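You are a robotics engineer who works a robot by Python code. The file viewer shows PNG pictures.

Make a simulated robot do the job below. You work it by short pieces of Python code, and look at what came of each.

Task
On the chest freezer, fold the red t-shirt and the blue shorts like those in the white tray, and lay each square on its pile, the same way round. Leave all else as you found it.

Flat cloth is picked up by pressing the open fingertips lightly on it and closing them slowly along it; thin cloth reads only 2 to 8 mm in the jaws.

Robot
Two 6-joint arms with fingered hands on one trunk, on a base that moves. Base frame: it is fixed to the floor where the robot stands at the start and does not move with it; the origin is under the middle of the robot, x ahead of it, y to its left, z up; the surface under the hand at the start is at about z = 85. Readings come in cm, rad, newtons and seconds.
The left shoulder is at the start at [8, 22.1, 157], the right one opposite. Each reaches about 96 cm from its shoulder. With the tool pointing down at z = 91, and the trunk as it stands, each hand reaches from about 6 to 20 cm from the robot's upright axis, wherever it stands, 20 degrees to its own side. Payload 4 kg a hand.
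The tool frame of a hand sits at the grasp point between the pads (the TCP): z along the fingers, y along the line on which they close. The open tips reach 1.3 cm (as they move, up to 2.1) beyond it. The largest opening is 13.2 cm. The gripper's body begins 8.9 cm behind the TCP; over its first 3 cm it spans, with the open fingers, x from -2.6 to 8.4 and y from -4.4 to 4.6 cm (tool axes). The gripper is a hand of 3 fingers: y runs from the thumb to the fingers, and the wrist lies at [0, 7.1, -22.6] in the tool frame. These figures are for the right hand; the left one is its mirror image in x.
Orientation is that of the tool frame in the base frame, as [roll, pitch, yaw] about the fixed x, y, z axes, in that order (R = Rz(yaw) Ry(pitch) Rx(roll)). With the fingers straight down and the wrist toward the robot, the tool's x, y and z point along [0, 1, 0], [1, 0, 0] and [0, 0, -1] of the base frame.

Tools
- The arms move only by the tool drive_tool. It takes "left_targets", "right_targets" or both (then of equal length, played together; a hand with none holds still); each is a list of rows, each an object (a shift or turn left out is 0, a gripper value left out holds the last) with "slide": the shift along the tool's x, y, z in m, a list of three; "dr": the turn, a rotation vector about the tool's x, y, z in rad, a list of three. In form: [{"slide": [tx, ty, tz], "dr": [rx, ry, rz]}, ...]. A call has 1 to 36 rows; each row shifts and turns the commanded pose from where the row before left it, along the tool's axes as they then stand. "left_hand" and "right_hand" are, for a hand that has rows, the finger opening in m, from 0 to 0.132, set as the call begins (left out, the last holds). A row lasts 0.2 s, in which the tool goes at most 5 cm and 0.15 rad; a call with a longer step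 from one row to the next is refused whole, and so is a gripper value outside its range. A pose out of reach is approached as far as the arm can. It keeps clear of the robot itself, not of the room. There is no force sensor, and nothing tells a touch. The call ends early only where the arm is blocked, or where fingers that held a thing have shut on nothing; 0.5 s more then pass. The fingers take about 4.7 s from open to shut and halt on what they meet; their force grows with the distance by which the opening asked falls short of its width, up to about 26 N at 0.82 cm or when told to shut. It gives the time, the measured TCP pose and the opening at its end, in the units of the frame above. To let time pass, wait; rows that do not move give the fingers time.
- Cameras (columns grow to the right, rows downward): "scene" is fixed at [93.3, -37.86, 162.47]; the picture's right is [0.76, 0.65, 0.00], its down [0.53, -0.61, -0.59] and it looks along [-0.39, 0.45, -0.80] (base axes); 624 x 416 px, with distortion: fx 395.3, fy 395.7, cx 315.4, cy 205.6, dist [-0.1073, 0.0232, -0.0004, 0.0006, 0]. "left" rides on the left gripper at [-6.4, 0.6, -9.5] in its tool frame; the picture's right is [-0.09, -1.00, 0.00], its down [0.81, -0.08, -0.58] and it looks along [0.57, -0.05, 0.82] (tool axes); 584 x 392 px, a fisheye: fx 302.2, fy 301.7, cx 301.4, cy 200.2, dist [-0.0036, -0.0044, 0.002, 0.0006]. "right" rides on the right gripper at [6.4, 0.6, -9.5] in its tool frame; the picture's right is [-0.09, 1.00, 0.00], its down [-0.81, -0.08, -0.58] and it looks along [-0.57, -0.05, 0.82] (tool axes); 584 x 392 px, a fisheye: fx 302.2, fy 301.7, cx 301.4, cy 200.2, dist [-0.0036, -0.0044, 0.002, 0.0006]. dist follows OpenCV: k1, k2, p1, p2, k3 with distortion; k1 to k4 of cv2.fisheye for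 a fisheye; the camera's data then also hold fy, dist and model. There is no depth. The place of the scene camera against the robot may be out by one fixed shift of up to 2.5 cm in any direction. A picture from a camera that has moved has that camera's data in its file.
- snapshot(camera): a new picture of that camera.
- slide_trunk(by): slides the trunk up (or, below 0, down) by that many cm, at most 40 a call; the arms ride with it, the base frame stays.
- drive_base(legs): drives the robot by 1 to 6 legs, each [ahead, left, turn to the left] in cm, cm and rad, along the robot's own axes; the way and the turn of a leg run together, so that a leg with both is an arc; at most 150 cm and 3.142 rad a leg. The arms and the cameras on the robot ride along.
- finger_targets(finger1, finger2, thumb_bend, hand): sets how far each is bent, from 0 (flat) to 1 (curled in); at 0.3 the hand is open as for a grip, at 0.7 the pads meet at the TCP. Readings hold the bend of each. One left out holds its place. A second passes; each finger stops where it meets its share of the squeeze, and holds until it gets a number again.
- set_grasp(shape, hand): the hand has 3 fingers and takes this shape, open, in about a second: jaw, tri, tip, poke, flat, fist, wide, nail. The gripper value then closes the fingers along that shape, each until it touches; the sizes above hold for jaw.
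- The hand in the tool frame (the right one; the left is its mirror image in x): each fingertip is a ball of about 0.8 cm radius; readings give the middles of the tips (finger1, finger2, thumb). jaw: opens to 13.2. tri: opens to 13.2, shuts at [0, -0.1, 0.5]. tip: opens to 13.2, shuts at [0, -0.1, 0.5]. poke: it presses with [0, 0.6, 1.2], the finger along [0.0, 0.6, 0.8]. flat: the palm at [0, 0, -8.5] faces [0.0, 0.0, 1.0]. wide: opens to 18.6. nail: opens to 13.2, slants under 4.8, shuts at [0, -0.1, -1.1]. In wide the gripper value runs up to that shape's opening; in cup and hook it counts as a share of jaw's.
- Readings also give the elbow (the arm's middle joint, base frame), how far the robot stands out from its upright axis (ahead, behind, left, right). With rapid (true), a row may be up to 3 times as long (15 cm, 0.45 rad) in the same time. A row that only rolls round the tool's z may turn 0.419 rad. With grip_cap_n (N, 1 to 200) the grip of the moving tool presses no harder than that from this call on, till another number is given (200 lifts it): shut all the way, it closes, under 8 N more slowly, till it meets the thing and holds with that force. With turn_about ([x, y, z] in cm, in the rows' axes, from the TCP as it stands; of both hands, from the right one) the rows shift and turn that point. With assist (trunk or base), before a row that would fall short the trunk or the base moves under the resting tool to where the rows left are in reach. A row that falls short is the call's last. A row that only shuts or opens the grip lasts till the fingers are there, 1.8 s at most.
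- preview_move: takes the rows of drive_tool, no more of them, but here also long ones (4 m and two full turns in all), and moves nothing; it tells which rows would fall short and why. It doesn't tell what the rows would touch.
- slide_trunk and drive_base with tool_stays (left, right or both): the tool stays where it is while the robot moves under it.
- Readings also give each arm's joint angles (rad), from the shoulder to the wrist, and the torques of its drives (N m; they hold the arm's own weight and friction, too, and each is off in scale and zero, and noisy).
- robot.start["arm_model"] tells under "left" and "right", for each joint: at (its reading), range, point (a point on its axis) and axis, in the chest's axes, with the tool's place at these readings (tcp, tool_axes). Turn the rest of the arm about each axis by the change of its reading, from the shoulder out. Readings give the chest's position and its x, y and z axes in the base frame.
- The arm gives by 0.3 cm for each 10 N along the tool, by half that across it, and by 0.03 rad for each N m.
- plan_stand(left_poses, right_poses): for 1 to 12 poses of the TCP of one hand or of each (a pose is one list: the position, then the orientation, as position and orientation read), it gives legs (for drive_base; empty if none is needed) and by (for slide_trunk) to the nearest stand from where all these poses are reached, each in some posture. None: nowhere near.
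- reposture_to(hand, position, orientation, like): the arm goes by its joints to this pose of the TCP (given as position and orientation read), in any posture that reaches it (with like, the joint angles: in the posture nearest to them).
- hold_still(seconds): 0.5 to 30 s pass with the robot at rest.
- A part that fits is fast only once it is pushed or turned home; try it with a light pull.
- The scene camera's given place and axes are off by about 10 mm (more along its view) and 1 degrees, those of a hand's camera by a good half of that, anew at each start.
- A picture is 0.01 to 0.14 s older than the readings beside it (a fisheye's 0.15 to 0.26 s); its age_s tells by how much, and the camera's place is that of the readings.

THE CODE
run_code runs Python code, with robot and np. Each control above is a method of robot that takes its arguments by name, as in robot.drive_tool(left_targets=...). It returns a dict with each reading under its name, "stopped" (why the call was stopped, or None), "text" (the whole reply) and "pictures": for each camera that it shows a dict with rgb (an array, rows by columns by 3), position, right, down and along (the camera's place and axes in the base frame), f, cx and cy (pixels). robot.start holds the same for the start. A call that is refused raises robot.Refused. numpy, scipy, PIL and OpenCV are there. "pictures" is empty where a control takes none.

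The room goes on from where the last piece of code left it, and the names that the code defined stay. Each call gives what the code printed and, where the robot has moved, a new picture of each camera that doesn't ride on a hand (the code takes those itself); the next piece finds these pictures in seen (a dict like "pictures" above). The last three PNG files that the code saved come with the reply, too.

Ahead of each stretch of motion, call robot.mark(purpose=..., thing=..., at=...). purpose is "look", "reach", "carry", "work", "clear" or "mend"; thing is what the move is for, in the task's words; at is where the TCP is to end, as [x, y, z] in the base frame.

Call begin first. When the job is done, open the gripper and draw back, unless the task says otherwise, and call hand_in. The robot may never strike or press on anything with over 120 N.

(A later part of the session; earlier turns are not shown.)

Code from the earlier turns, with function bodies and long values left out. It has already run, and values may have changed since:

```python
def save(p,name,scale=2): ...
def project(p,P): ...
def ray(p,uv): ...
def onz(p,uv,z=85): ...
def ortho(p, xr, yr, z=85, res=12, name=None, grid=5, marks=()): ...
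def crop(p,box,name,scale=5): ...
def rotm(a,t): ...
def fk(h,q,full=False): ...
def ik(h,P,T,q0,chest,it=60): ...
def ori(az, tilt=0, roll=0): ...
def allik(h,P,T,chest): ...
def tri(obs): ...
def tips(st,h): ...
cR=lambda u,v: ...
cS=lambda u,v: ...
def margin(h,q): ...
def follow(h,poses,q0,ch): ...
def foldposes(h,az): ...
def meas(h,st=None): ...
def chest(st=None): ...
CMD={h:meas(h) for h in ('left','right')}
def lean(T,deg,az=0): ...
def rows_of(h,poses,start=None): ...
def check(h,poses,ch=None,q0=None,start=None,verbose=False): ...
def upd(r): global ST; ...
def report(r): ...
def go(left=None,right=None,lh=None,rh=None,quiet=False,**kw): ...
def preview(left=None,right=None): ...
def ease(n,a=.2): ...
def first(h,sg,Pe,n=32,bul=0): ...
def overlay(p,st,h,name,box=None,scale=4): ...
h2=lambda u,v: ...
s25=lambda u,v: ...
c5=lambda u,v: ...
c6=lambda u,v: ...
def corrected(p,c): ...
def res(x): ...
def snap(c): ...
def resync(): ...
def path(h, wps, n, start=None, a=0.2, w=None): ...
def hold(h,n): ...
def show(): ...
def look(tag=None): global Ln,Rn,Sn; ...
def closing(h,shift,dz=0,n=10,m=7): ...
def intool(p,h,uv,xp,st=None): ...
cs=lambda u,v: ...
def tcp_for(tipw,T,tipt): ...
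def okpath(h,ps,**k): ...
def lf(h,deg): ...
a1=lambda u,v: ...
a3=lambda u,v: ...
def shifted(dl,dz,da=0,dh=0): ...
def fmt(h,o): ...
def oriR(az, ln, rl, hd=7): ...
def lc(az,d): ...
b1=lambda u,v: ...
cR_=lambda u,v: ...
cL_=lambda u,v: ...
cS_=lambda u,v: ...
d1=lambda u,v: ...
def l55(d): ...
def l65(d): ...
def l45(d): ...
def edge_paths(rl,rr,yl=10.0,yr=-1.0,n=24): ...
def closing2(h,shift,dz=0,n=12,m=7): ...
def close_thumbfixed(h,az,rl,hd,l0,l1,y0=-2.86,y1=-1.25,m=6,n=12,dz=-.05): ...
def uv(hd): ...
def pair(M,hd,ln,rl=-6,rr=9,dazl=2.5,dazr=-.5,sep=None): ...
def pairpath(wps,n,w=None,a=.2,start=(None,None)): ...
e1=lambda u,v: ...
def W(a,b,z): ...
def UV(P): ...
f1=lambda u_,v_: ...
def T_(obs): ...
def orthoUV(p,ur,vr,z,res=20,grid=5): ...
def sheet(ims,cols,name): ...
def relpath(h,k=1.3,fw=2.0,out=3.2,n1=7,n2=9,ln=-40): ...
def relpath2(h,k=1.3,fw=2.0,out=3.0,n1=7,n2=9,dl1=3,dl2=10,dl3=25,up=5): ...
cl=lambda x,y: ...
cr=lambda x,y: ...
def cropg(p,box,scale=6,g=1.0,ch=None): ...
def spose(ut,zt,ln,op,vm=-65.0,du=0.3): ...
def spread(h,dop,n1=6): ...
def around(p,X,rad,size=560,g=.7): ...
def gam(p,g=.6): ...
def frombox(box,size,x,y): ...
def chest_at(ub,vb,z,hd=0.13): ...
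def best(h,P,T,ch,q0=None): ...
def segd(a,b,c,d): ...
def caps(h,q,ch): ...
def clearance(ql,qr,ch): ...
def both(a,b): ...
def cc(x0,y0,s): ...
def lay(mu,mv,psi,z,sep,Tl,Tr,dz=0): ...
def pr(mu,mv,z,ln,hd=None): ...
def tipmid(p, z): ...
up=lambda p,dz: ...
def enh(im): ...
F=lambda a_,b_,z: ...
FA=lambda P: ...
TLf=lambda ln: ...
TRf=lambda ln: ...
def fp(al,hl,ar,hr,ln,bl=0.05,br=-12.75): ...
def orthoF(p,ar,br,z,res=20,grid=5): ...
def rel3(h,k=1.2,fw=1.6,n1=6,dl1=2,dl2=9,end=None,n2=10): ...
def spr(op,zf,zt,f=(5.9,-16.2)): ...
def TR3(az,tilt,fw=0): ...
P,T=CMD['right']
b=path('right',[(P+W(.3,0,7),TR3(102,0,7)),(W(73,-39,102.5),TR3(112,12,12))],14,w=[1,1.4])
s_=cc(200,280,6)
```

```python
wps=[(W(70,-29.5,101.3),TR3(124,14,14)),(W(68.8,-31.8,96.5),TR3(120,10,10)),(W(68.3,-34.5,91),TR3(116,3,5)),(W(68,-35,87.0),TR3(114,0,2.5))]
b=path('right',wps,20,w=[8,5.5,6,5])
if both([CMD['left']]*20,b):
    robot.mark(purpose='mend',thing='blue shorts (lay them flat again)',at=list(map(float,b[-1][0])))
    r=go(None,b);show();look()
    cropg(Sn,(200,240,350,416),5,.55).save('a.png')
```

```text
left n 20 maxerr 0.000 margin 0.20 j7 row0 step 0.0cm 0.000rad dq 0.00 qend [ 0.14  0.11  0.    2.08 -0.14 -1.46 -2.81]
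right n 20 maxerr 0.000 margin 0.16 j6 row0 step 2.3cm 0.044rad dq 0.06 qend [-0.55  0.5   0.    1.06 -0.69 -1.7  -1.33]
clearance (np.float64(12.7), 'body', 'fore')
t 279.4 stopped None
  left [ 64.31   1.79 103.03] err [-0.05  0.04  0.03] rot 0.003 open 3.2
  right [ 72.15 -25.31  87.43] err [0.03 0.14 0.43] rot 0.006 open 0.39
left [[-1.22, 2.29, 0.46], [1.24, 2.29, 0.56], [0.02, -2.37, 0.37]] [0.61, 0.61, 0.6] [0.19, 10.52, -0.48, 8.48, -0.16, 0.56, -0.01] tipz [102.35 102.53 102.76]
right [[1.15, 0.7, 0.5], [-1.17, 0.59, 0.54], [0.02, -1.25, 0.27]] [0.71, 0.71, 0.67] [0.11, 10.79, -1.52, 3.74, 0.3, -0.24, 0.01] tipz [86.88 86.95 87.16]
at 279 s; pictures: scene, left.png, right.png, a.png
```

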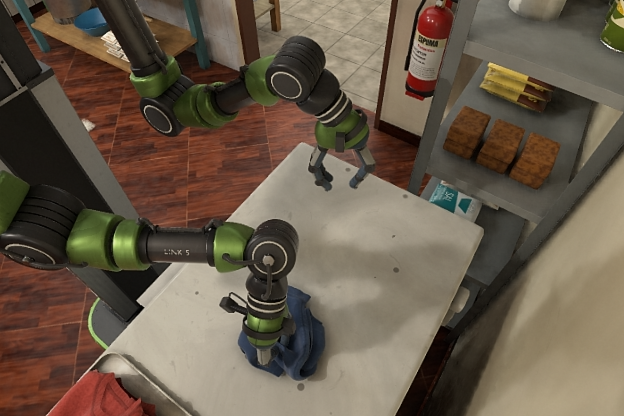

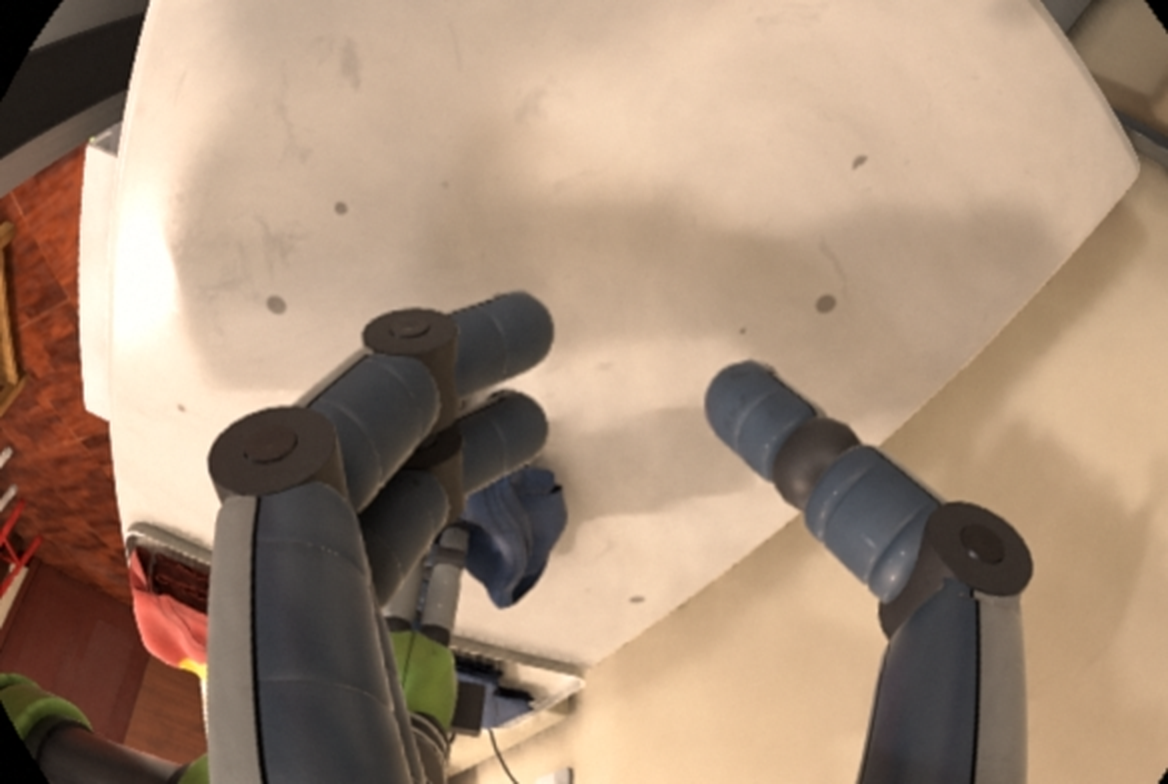

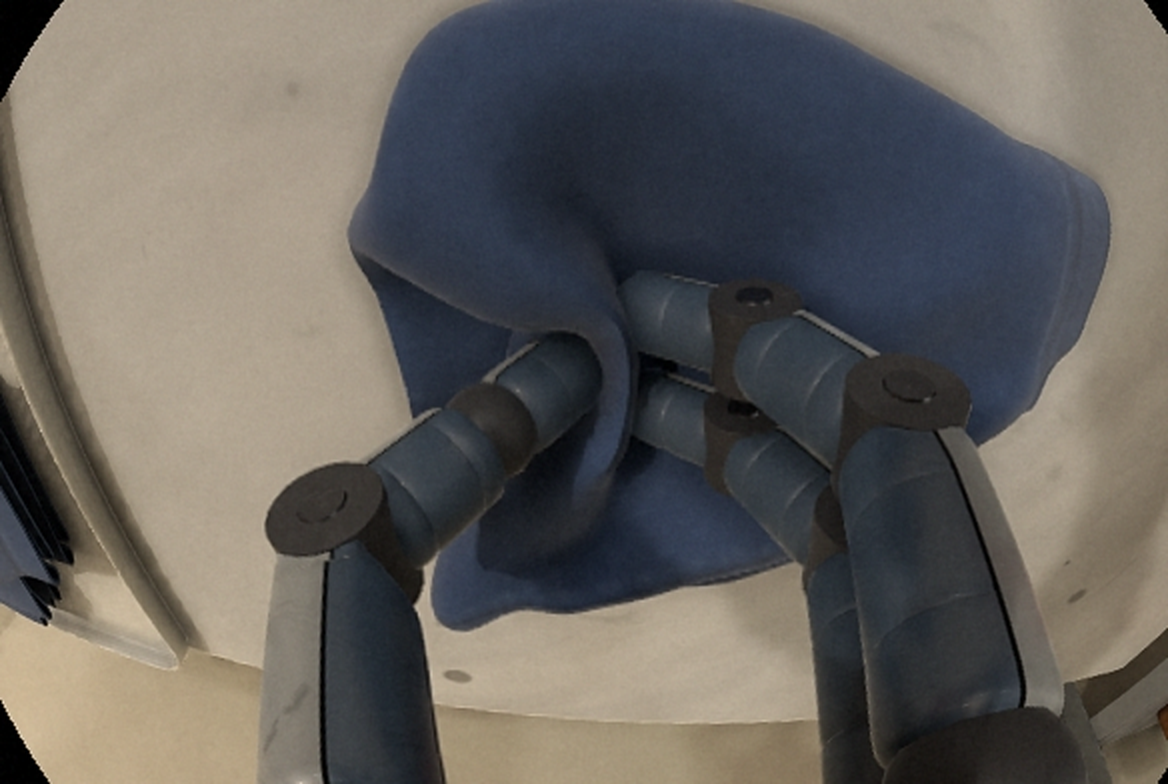

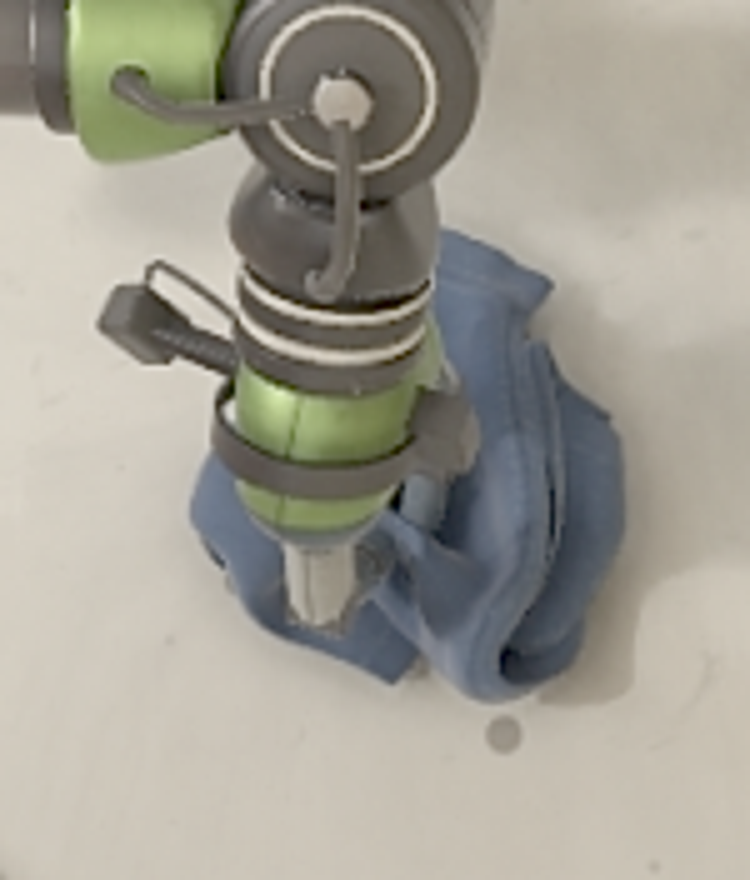

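```python
P,T=CMD['right']
b=[(P+[0,0,.5],T),(P+[0,0,.9],T),(P+[0,0,1.4],T)]
b+=path('right',[(P+[0,0,5],T),(W(64.5,-26,96),TR3(122,0,6))],10,start=b[-1],w=[1,2])
if both([CMD['left']]*13,b):
    robot.mark(purpose='reach',thing='blue shorts (waistband)',at=list(map(float,b[-1][0])))
    r=go(None,b,None,3.4,grip_cap_n=200);show();look()
    sheet([orthoUV(gam(p),(54,82),(-48,-16),86.5,18) for p in (Sn,Rn)],2,'a.png')
```

```text
left n 13 maxerr 0.000 margin 0.20 j7 row0 step 0.0cm 0.000rad dq 0.00 qend [ 0.13  0.12  0.    2.08 -0.14 -1.46 -2.8 ]
right n 13 maxerr 0.000 margin 0.14 j6 row12 step 2.6cm 0.029rad dq 0.05 qend [-0.73  0.51  0.    1.3  -0.73 -1.87 -1.43]
clearance (np.float64(3.3), 'wrist', 'fore')
t 283.3 stopped None
  left [ 64.37   1.82 103.01] err [0.01 0.07 0.01] rot 0.003 open 3.2
  right [ 67.33 -17.    96.03] err [-0.1   0.01  0.03] rot 0.006 open 3.43
left [[-1.22, 2.29, 0.46], [1.24, 2.29, 0.56], [0.02, -2.37, 0.37]] [0.61, 0.61, 0.6] [0.47, 9.8, -0.67, 8.82, -0.1, 0.48, -0.06] tipz [102.33 102.51 102.74]
right [[1.23, 2.53, 0.49], [-1.26, 2.53, 0.52], [-0.01, -2.63, 0.38]] [0.6, 0.59, 0.6] [1.29, 14.63, -1.82, 7.32, -0.52, -0.15, 0.13] tipz [95.4  95.64 95.66]
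at 283 s; pictures: scene, left.png, right.png, a.png
```

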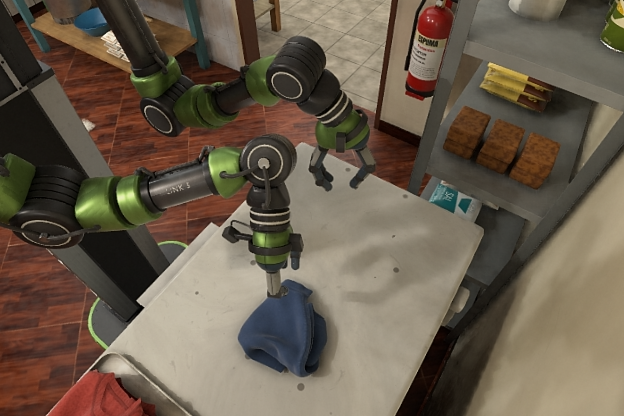

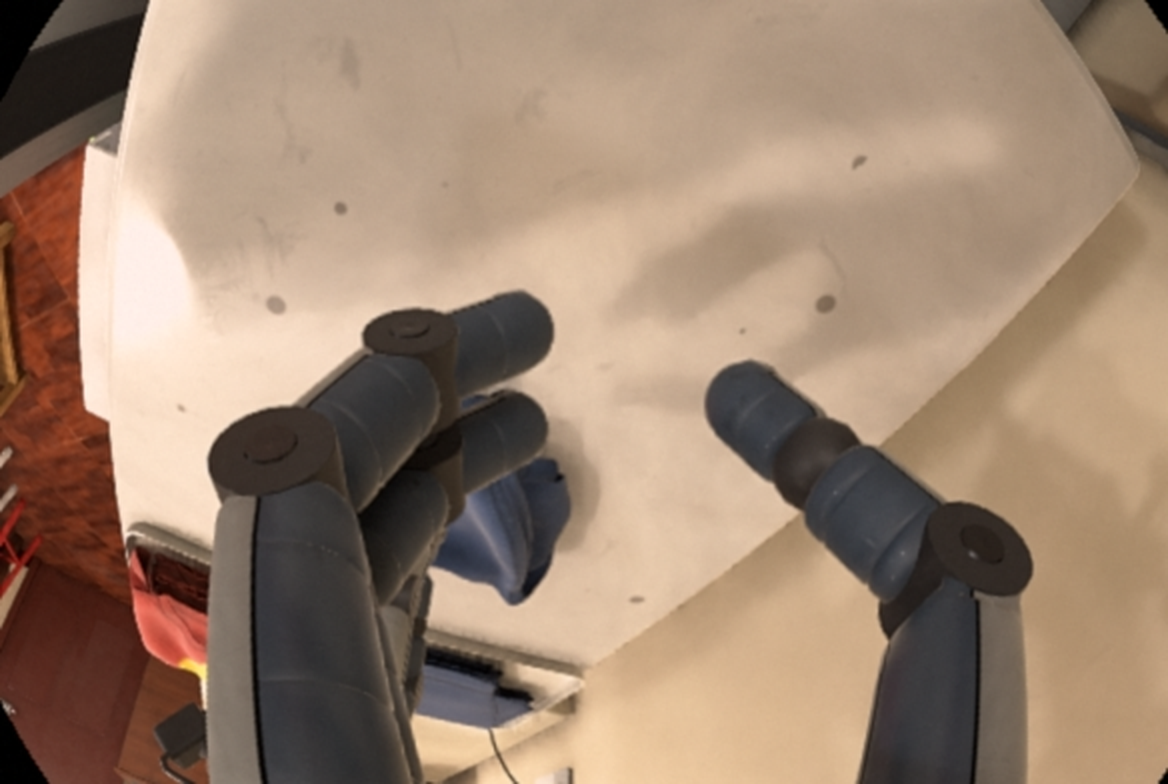

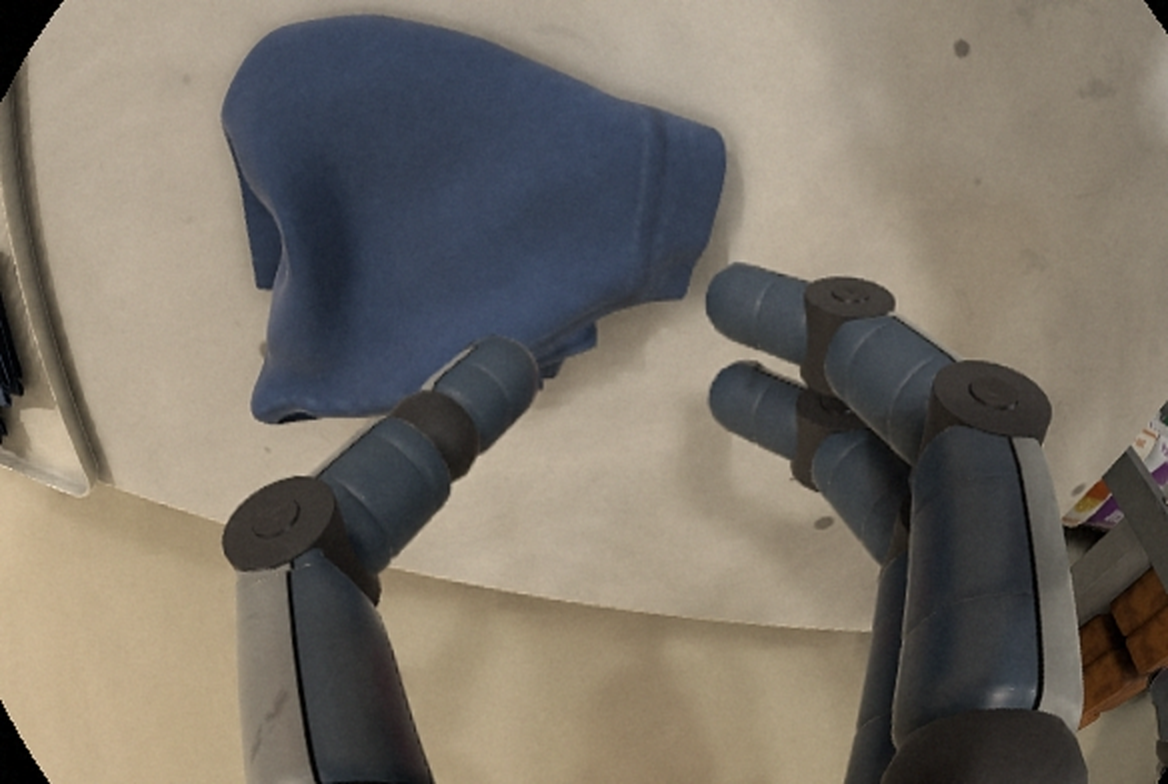

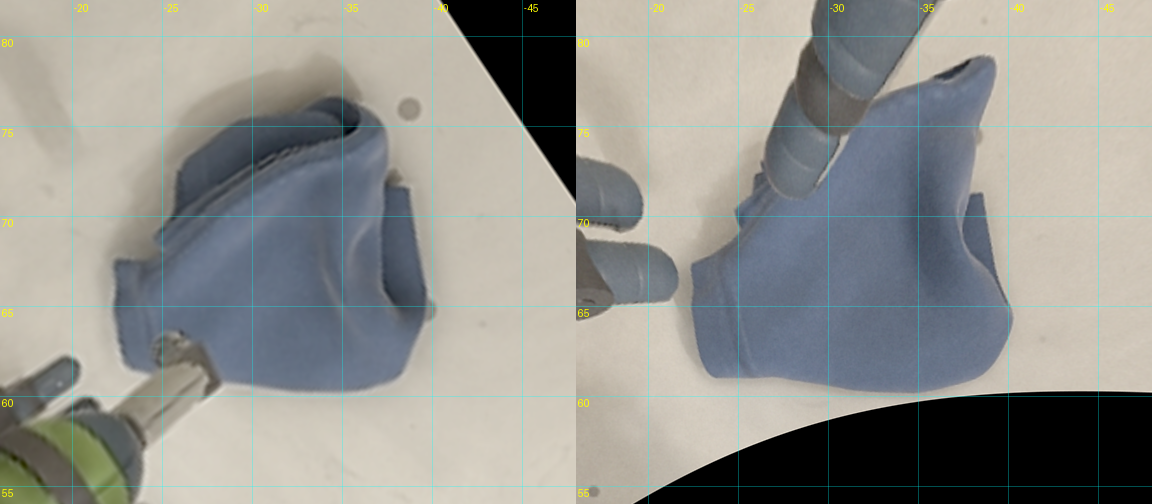

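```python
cropg(Sn,(228,268,338,388),8,.5).save('a.png');cropg(Rn,(100,0,380,225),4,.5).save('b.png');cropg(Ln,(205,180,305,310),7,.5).save('c.png')
for n,obs in [('waist far',[(Rn,h2(684,297)),(Sn,np.array([311.5,291.]))]),('second',[(Rn,h2(596,345)),(Sn,np.array([310,301.]))])]:
    X,e=tri(obs);print(n,UV(X),e)
```

```text
waist far [ 67.35 -22.34  86.28] [0.5, 0.2]
second [ 68.88 -25.17  88.62] [1.0, 0.4]
at 283 s; pictures: a.png, b.png, c.png
```

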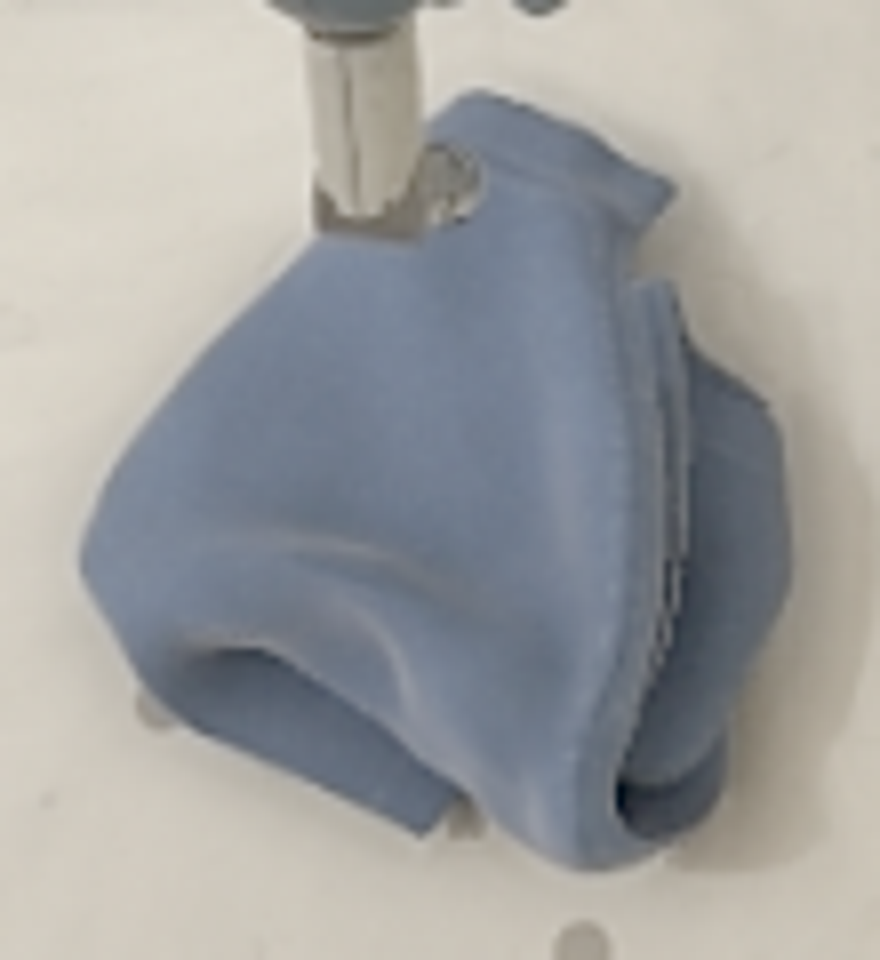

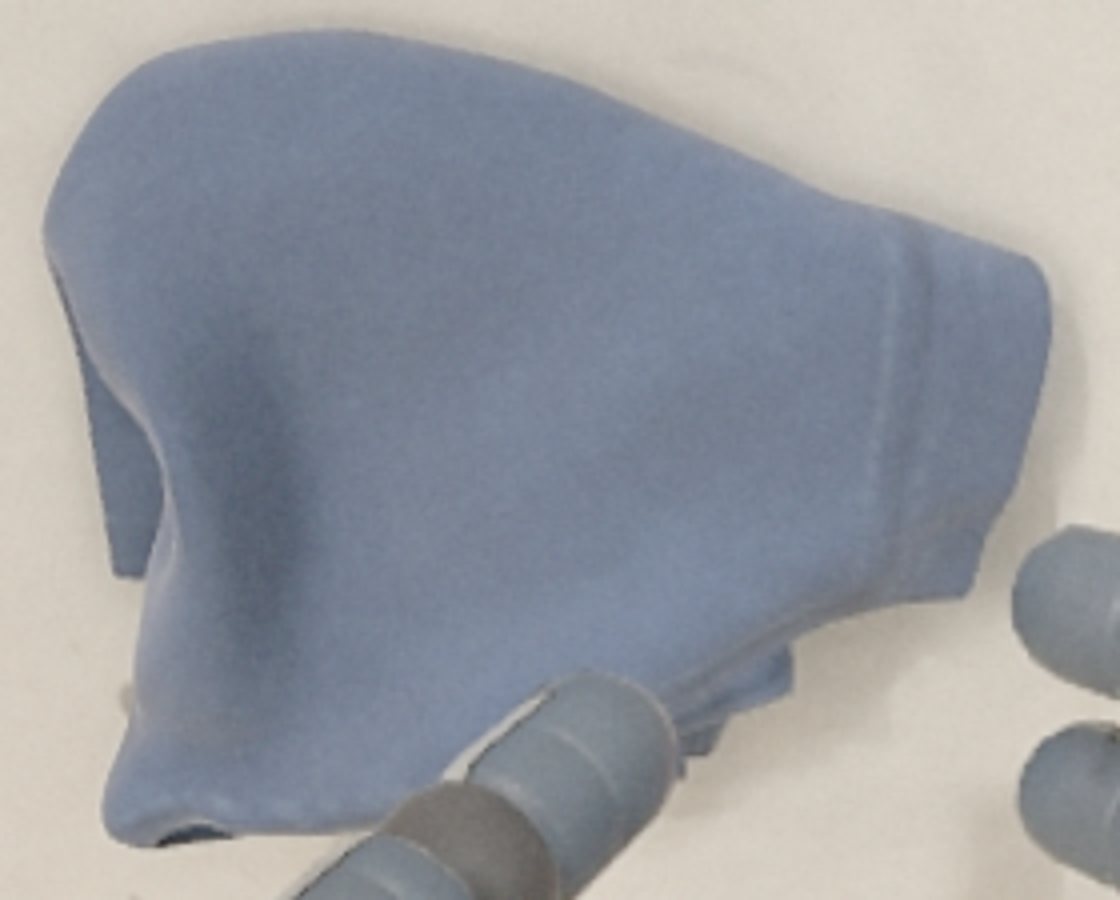

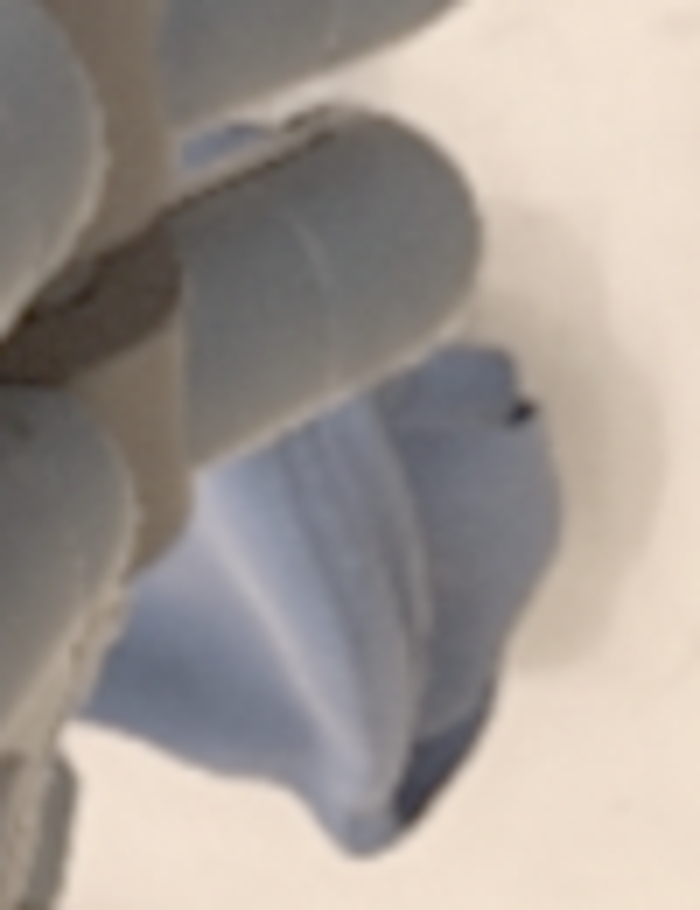

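```python
robot.mark(purpose='look',thing='blue shorts (waist side)',at=list(map(float,CMD['left'][0])))
r=go([CMD['left']]*3,None,10.0);look()
cropg(Ln,(160,170,305,310),7,.5).save('c.png')
```

```text
t 284.6 stopped None
  left [ 64.37   1.82 103.01] err [0.01 0.07 0.01] rot 0.003 open 9.96
  right [ 67.33 -17.02  96.04] err [-0.1  -0.01  0.04] rot 0.006 open 3.43
at 285 s; pictures: scene, left.png, right.png, c.png
```

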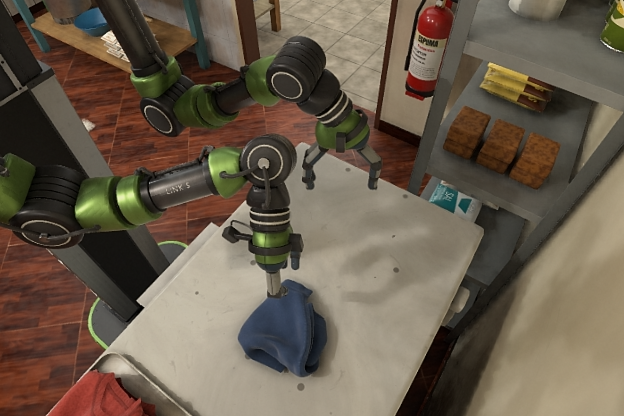

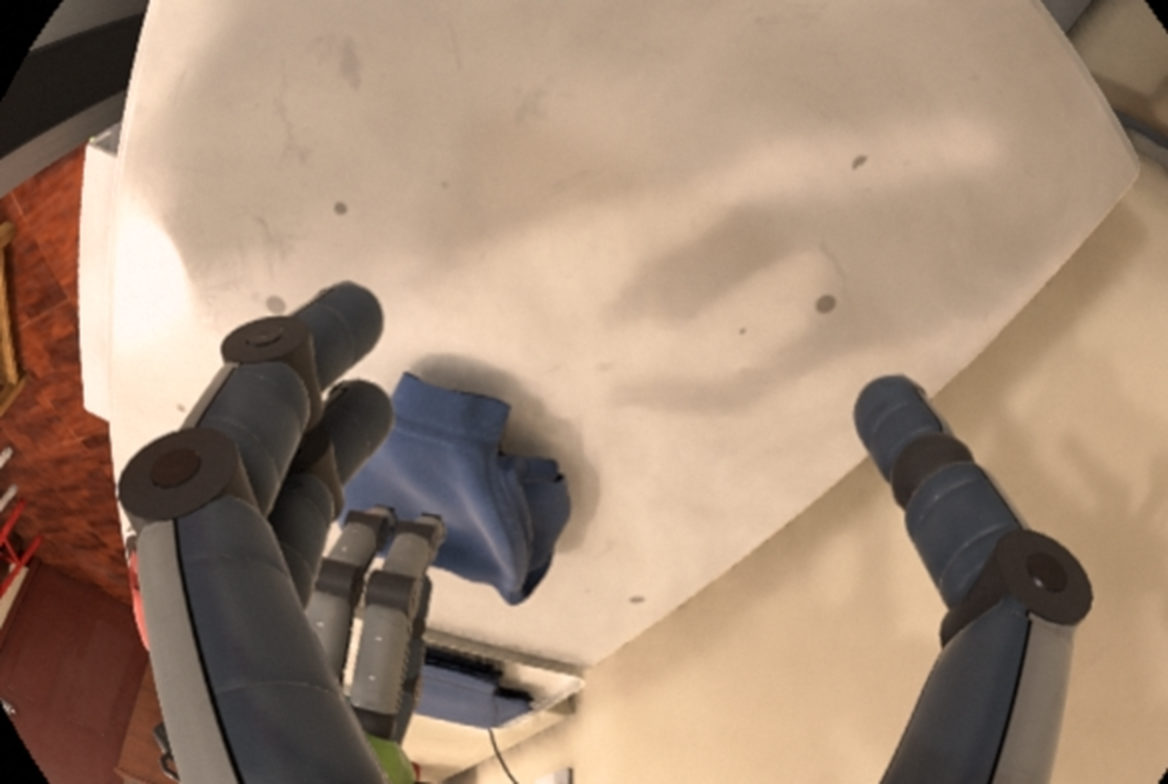

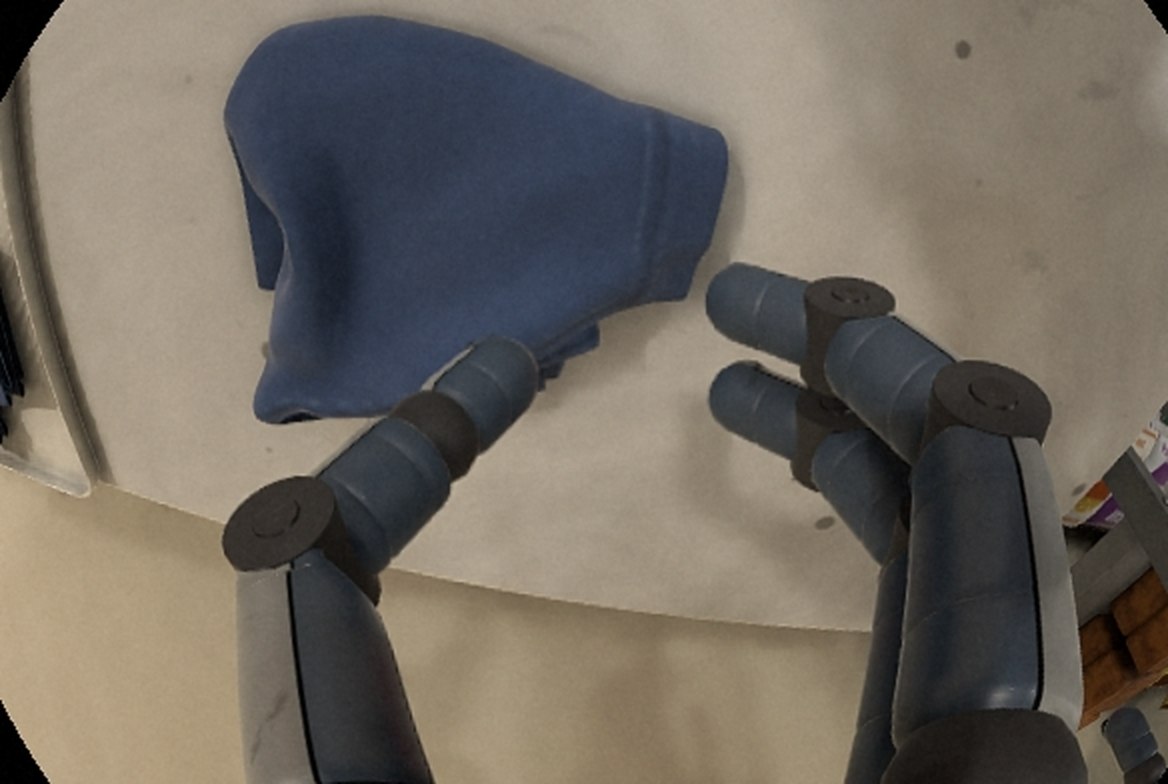

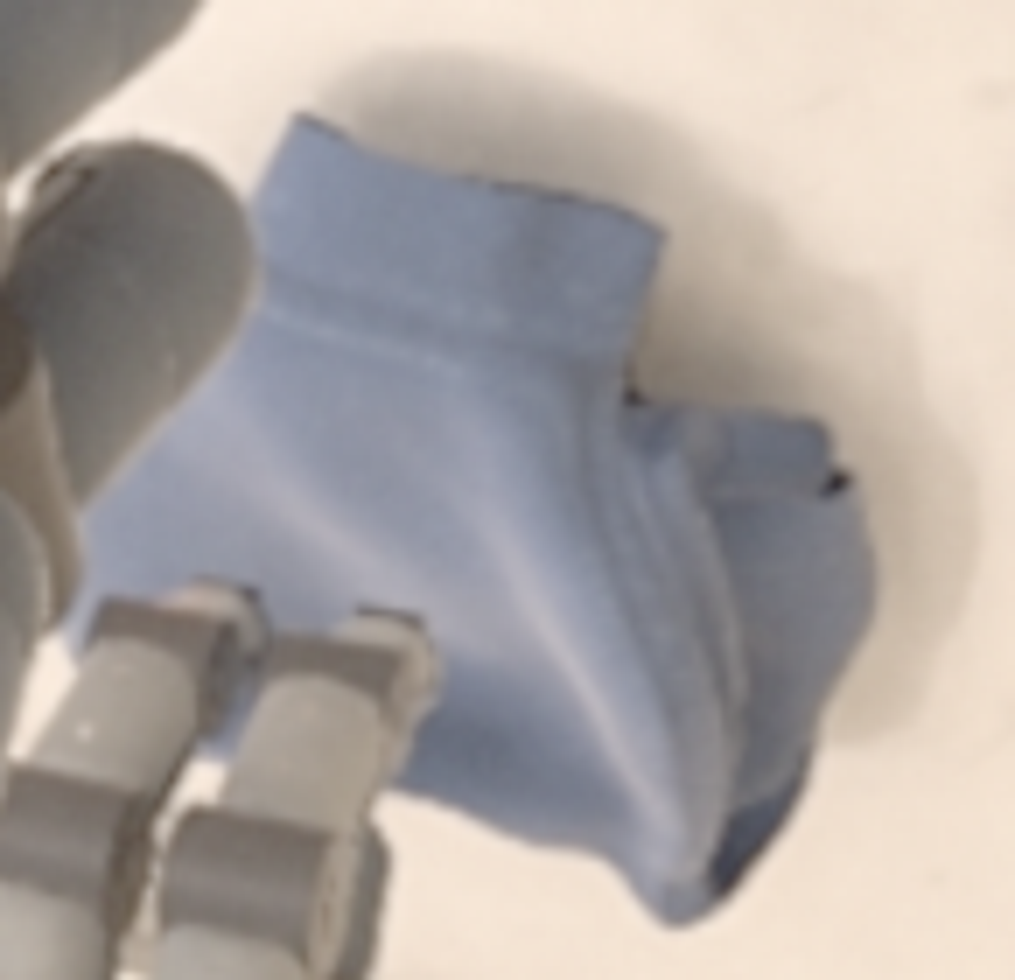

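```python
for n,obs in [('near end',[(Rn,h2(722,135)),(Ln,h2(407,374))]),('mid',[(Rn,h2(709,247)),(Ln,h2(468,392))]),('far',[(Rn,h2(686,298)),(Ln,h2(510,407))])]:
    X,e=tri(obs);print(n,UV(X),e)
Tw=TR3(116,0,3)
Pw=tcp_for(W(65.3,-25.2,86.1),Tw,[0,-2.5,.42])
print(UV(Pw+Tw@np.array([1.2,2.5,.5])),UV(Pw+Tw@np.array([-1.2,2.5,.5])))
b=path('right',[(Pw+[0,0,4],Tw),(Pw,Tw)],10,w=[1.3,1])
a=path('left',[(W(66,2,103),oriR(222,5,-8,7.8))],10,a=.1)
print(both(a,b))
```

```text
near end [ 61.35 -23.29  85.91] [1.7, 1.0]
mid [ 64.98 -22.31  86.52] [1.0, 0.6]
far [ 67.42 -22.24  86.33] [0.8, 0.5]
[ 62.6  -20.82  85.96] [ 64.88 -20.07  86.08]
left n 10 maxerr 0.000 margin 0.17 j7 row9 step 1.0cm 0.017rad dq 0.03 qend [ 0.35  0.23  0.    1.94 -0.05 -1.46 -2.83]
right n 10 maxerr 0.000 margin 0.14 j6 row0 step 1.5cm 0.026rad dq 0.09 qend [-0.76  0.67  0.    0.75 -0.65 -1.69 -1.1 ]
clearance (np.float64(3.5), 'wrist', 'fore')
True
at 285 s; pictures: none, as the robot has not moved
```

```python
robot.mark(purpose='mend',thing='blue shorts (take the waistband)',at=list(map(float,Pw)))
r=go(a,b);show();look()
```

```text
t 287.1 stopped None
  left [ 65.07  10.96 103.11] err [-0.05  0.02  0.11] rot 0.004 open 9.96
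  right [ 66.96 -13.88  86.71] err [-0.04 -0.01  0.19] rot 0.004 open 3.46
left [[-1.17, 5.77, 0.51], [1.17, 5.79, 0.66], [0.05, -5.92, 0.41]] [0.4, 0.4, 0.4] [0.5, 12.01, -0.58, 8.44, 0.03, 0.4, 0.0] tipz [102.43 102.67 102.69]
right [[1.23, 2.53, 0.49], [-1.26, 2.53, 0.52], [-0.01, -2.63, 0.38]] [0.6, 0.59, 0.6] [-0.55, 15.58, -1.82, 5.35, 0.09, 0.15, 0.19] tipz [86.15 86.25 86.34]
at 287 s; pictures: scene, left.png, right.png
```

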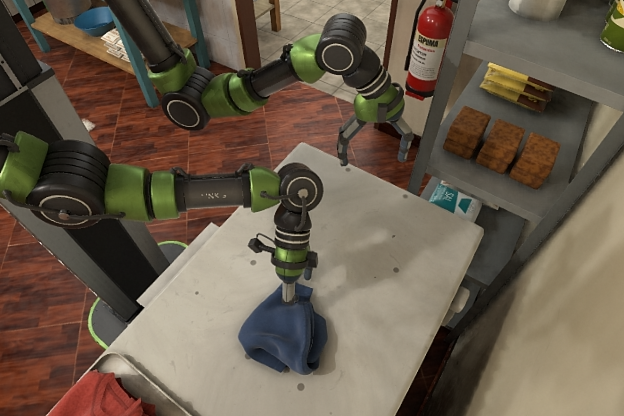

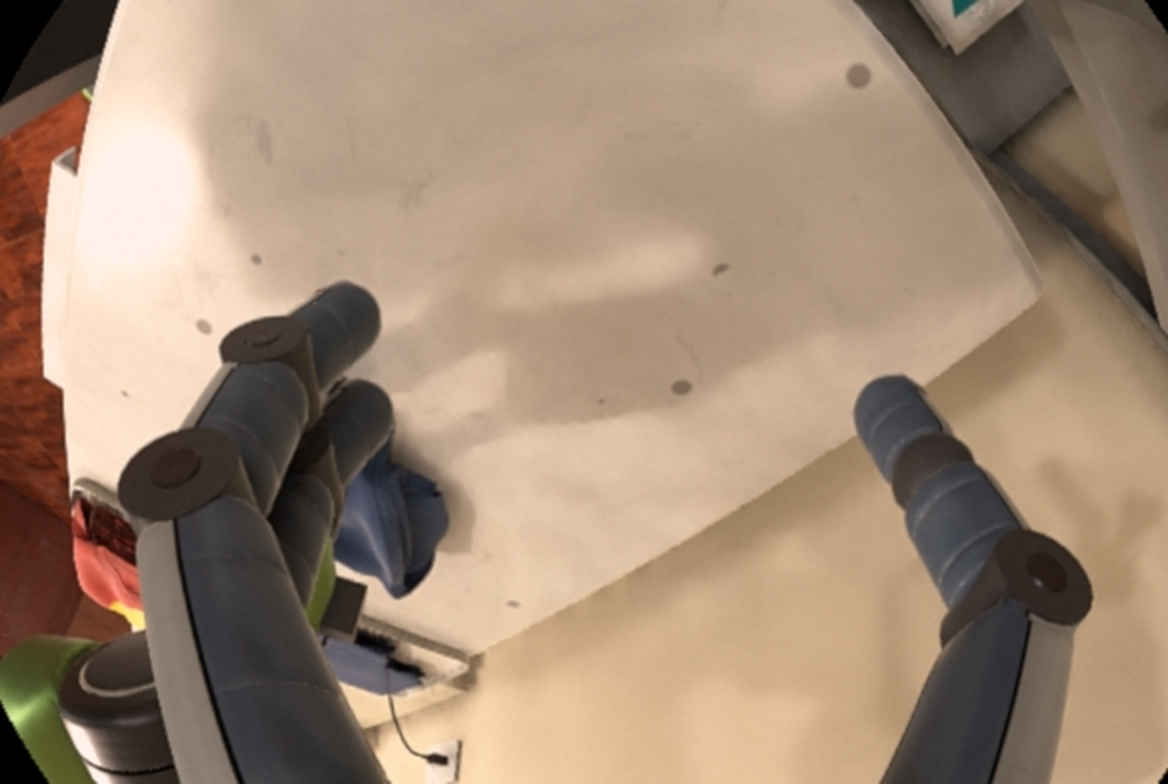

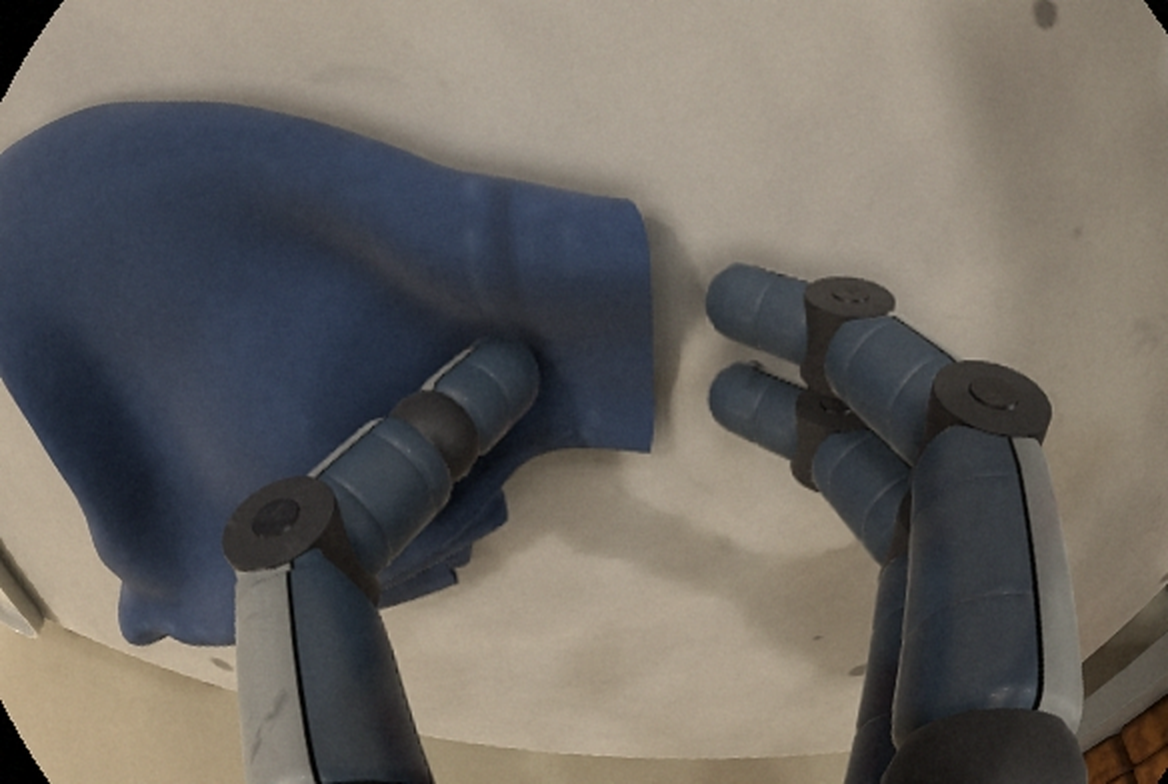

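```python
r=go(None,closing('right',-1.55,dz=-.1,n=8,m=6),None,0,grip_cap_n=9);show()
P,T=CMD['right']
for wp2 in [(W(70,-31,115),TR3(135,18,22)),(W(72,-31,115),TR3(140,20,28))]:
    b=path('right',[(W(66,-26,97),TR3(124,6,9)),wp2],18,w=[1,1.7])
    if both([CMD['left']]*18,b): break
else: b=None
if b and not r['stopped']:
    robot.mark(purpose='mend',thing='blue shorts (let them hang out)',at=list(map(float,b[-1][0])))
    r=go(None,b);show()
look();cropg(Sn,(200,230,370,416),5,.55).save('a.png')
```

```text
t 289.2 stopped None
  left [ 65.08  10.97 103.1 ] err [-0.04  0.03  0.1 ] rot 0.004 open 9.96
  right [ 67.73 -15.21  86.75] err [0.05 0.05 0.33] rot 0.004 open 0.0
left [[-1.17, 5.77, 0.51], [1.17, 5.79, 0.66], [0.05, -5.92, 0.41]] [0.4, 0.4, 0.4] [-0.48, 11.84, -0.63, 8.86, -0.11, 0.39, -0.07] tipz [102.42 102.66 102.68]
right [[1.18, 0.55, 0.61], [-1.24, 0.5, 0.59], [-0.02, -0.94, 0.35]] [0.71, 0.71, 0.7] [0.62, 13.32, -1.28, 5.03, 0.0, 0.03, 0.08] tipz [86.07 86.23 86.4 ]
left n 18 maxerr 0.000 margin 0.17 j7 row0 step 0.0cm 0.000rad dq 0.00 qend [ 0.34  0.23  0.    1.94 -0.05 -1.46 -2.83]
right n 18 maxerr 0.000 margin 0.11 j6 row17 step 2.1cm 0.043rad dq 0.11 qend [-0.43  0.56  0.    1.8  -0.31 -1.89 -1.89]
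clearance (np.float64(10.4), 'knuckles', 'fore')
t 293.5 stopped None
  left [ 65.11  10.97 103.09] err [-0.01  0.03  0.09] rot 0.004 open 9.96
  right [ 73.5  -21.19 115.03] err [-0.06  0.02  0.03] rot 0.005 open 0.0
left [[-1.17, 5.77, 0.51], [1.17, 5.79, 0.66], [0.05, -5.92, 0.41]] [0.4, 0.4, 0.4] [0.05, 11.74, -0.61, 8.81, -0.08, 0.46, -0.09] tipz [102.41 102.65 102.67]
right [[1.25, 0.65, 0.49], [-1.24, 0.5, 0.59], [0.03, -0.84, 0.41]] [0.71, 0.71, 0.7] [-0.45, 15.49, -1.77, 7.21, -0.02, 0.32, 0.16] tipz [114.32 115.11 114.42]
at 295 s; pictures: scene, left.png, right.png, a.png
```

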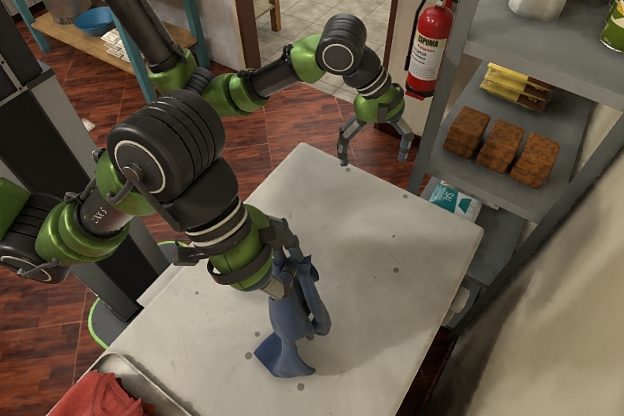

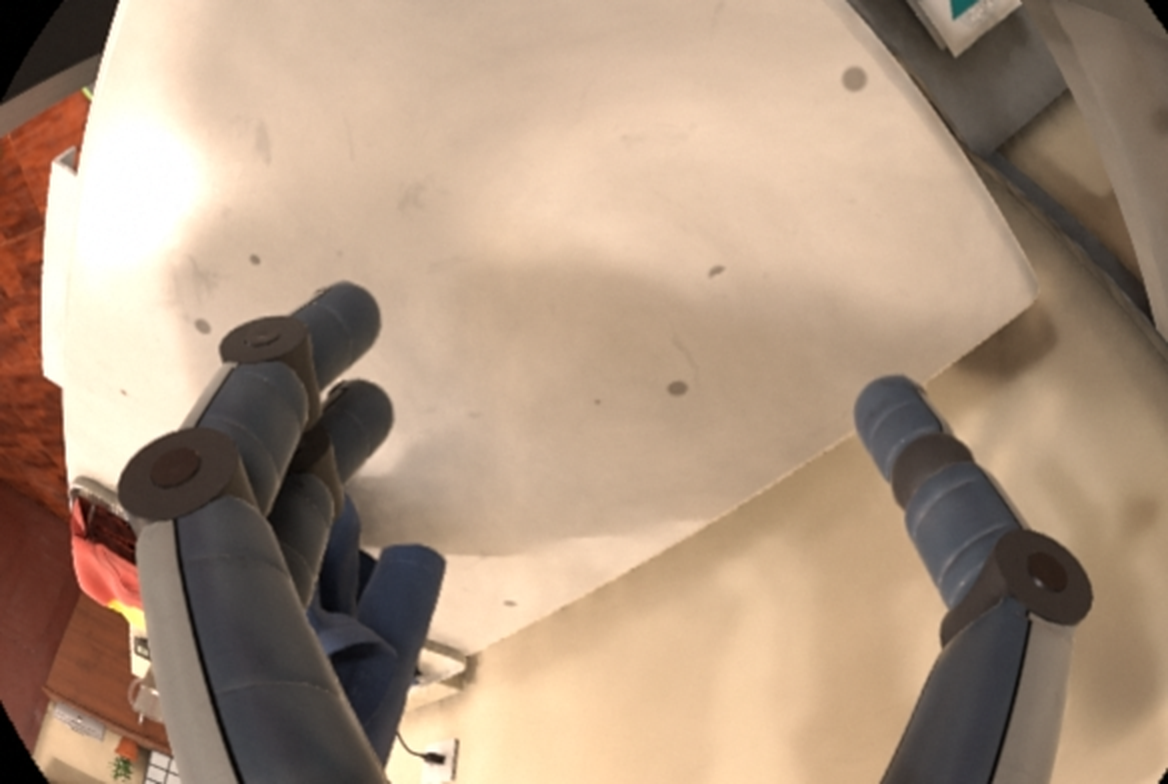

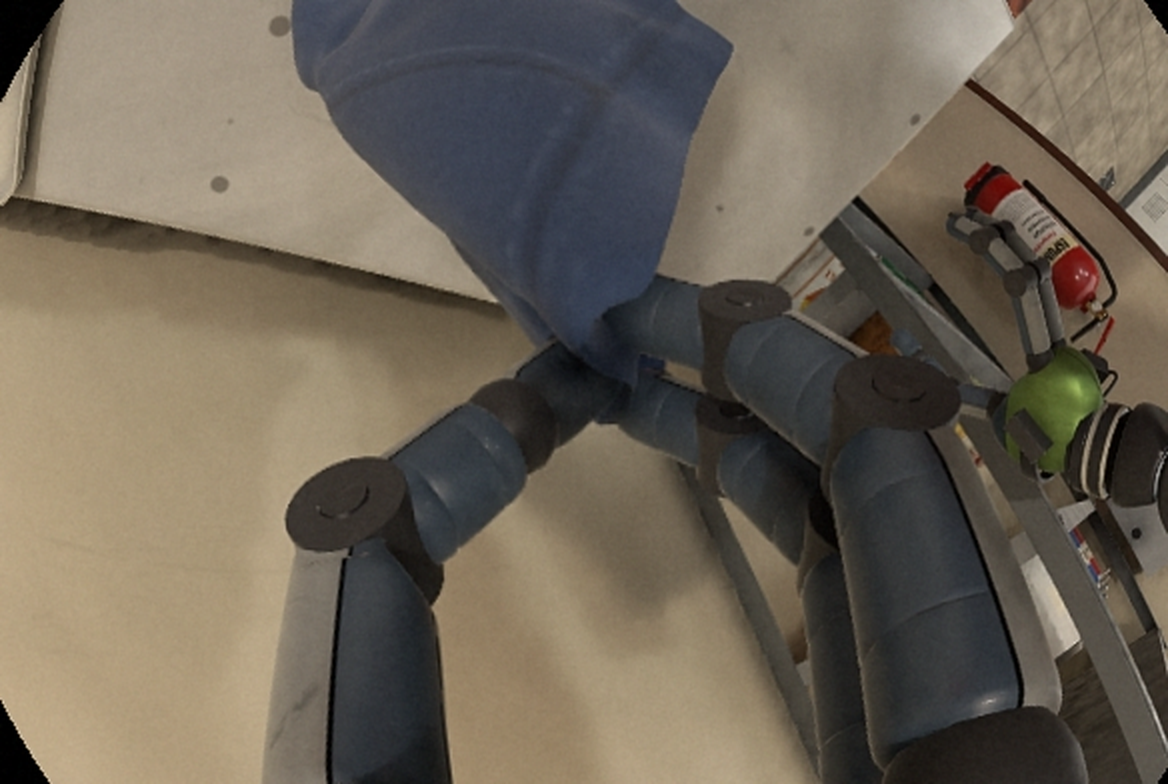

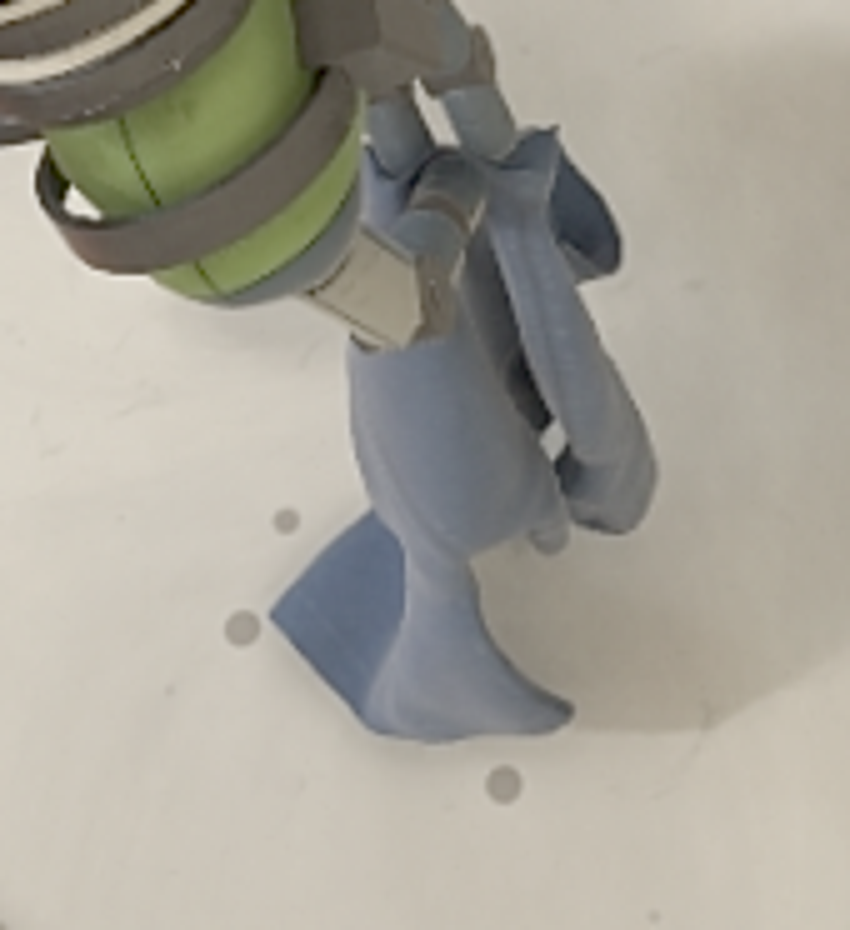

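```python
cropg(Ln,(140,235,240,392),6,.45).save('a.png');cropg(Sn,(270,235,340,345),9,.45).save('b.png');cropg(Rn,(135,0,385,215),4,.5).save('c.png')
print(UV(Ln['position']),UV(Rn['position']),UV(Sn['position']))
```

```text
[ 60.52   8.03 111.38] [ 64.1  -39.03 121.71] [ 86.75 -49.01 160.29]
at 295 s; pictures: a.png, b.png, c.png
```

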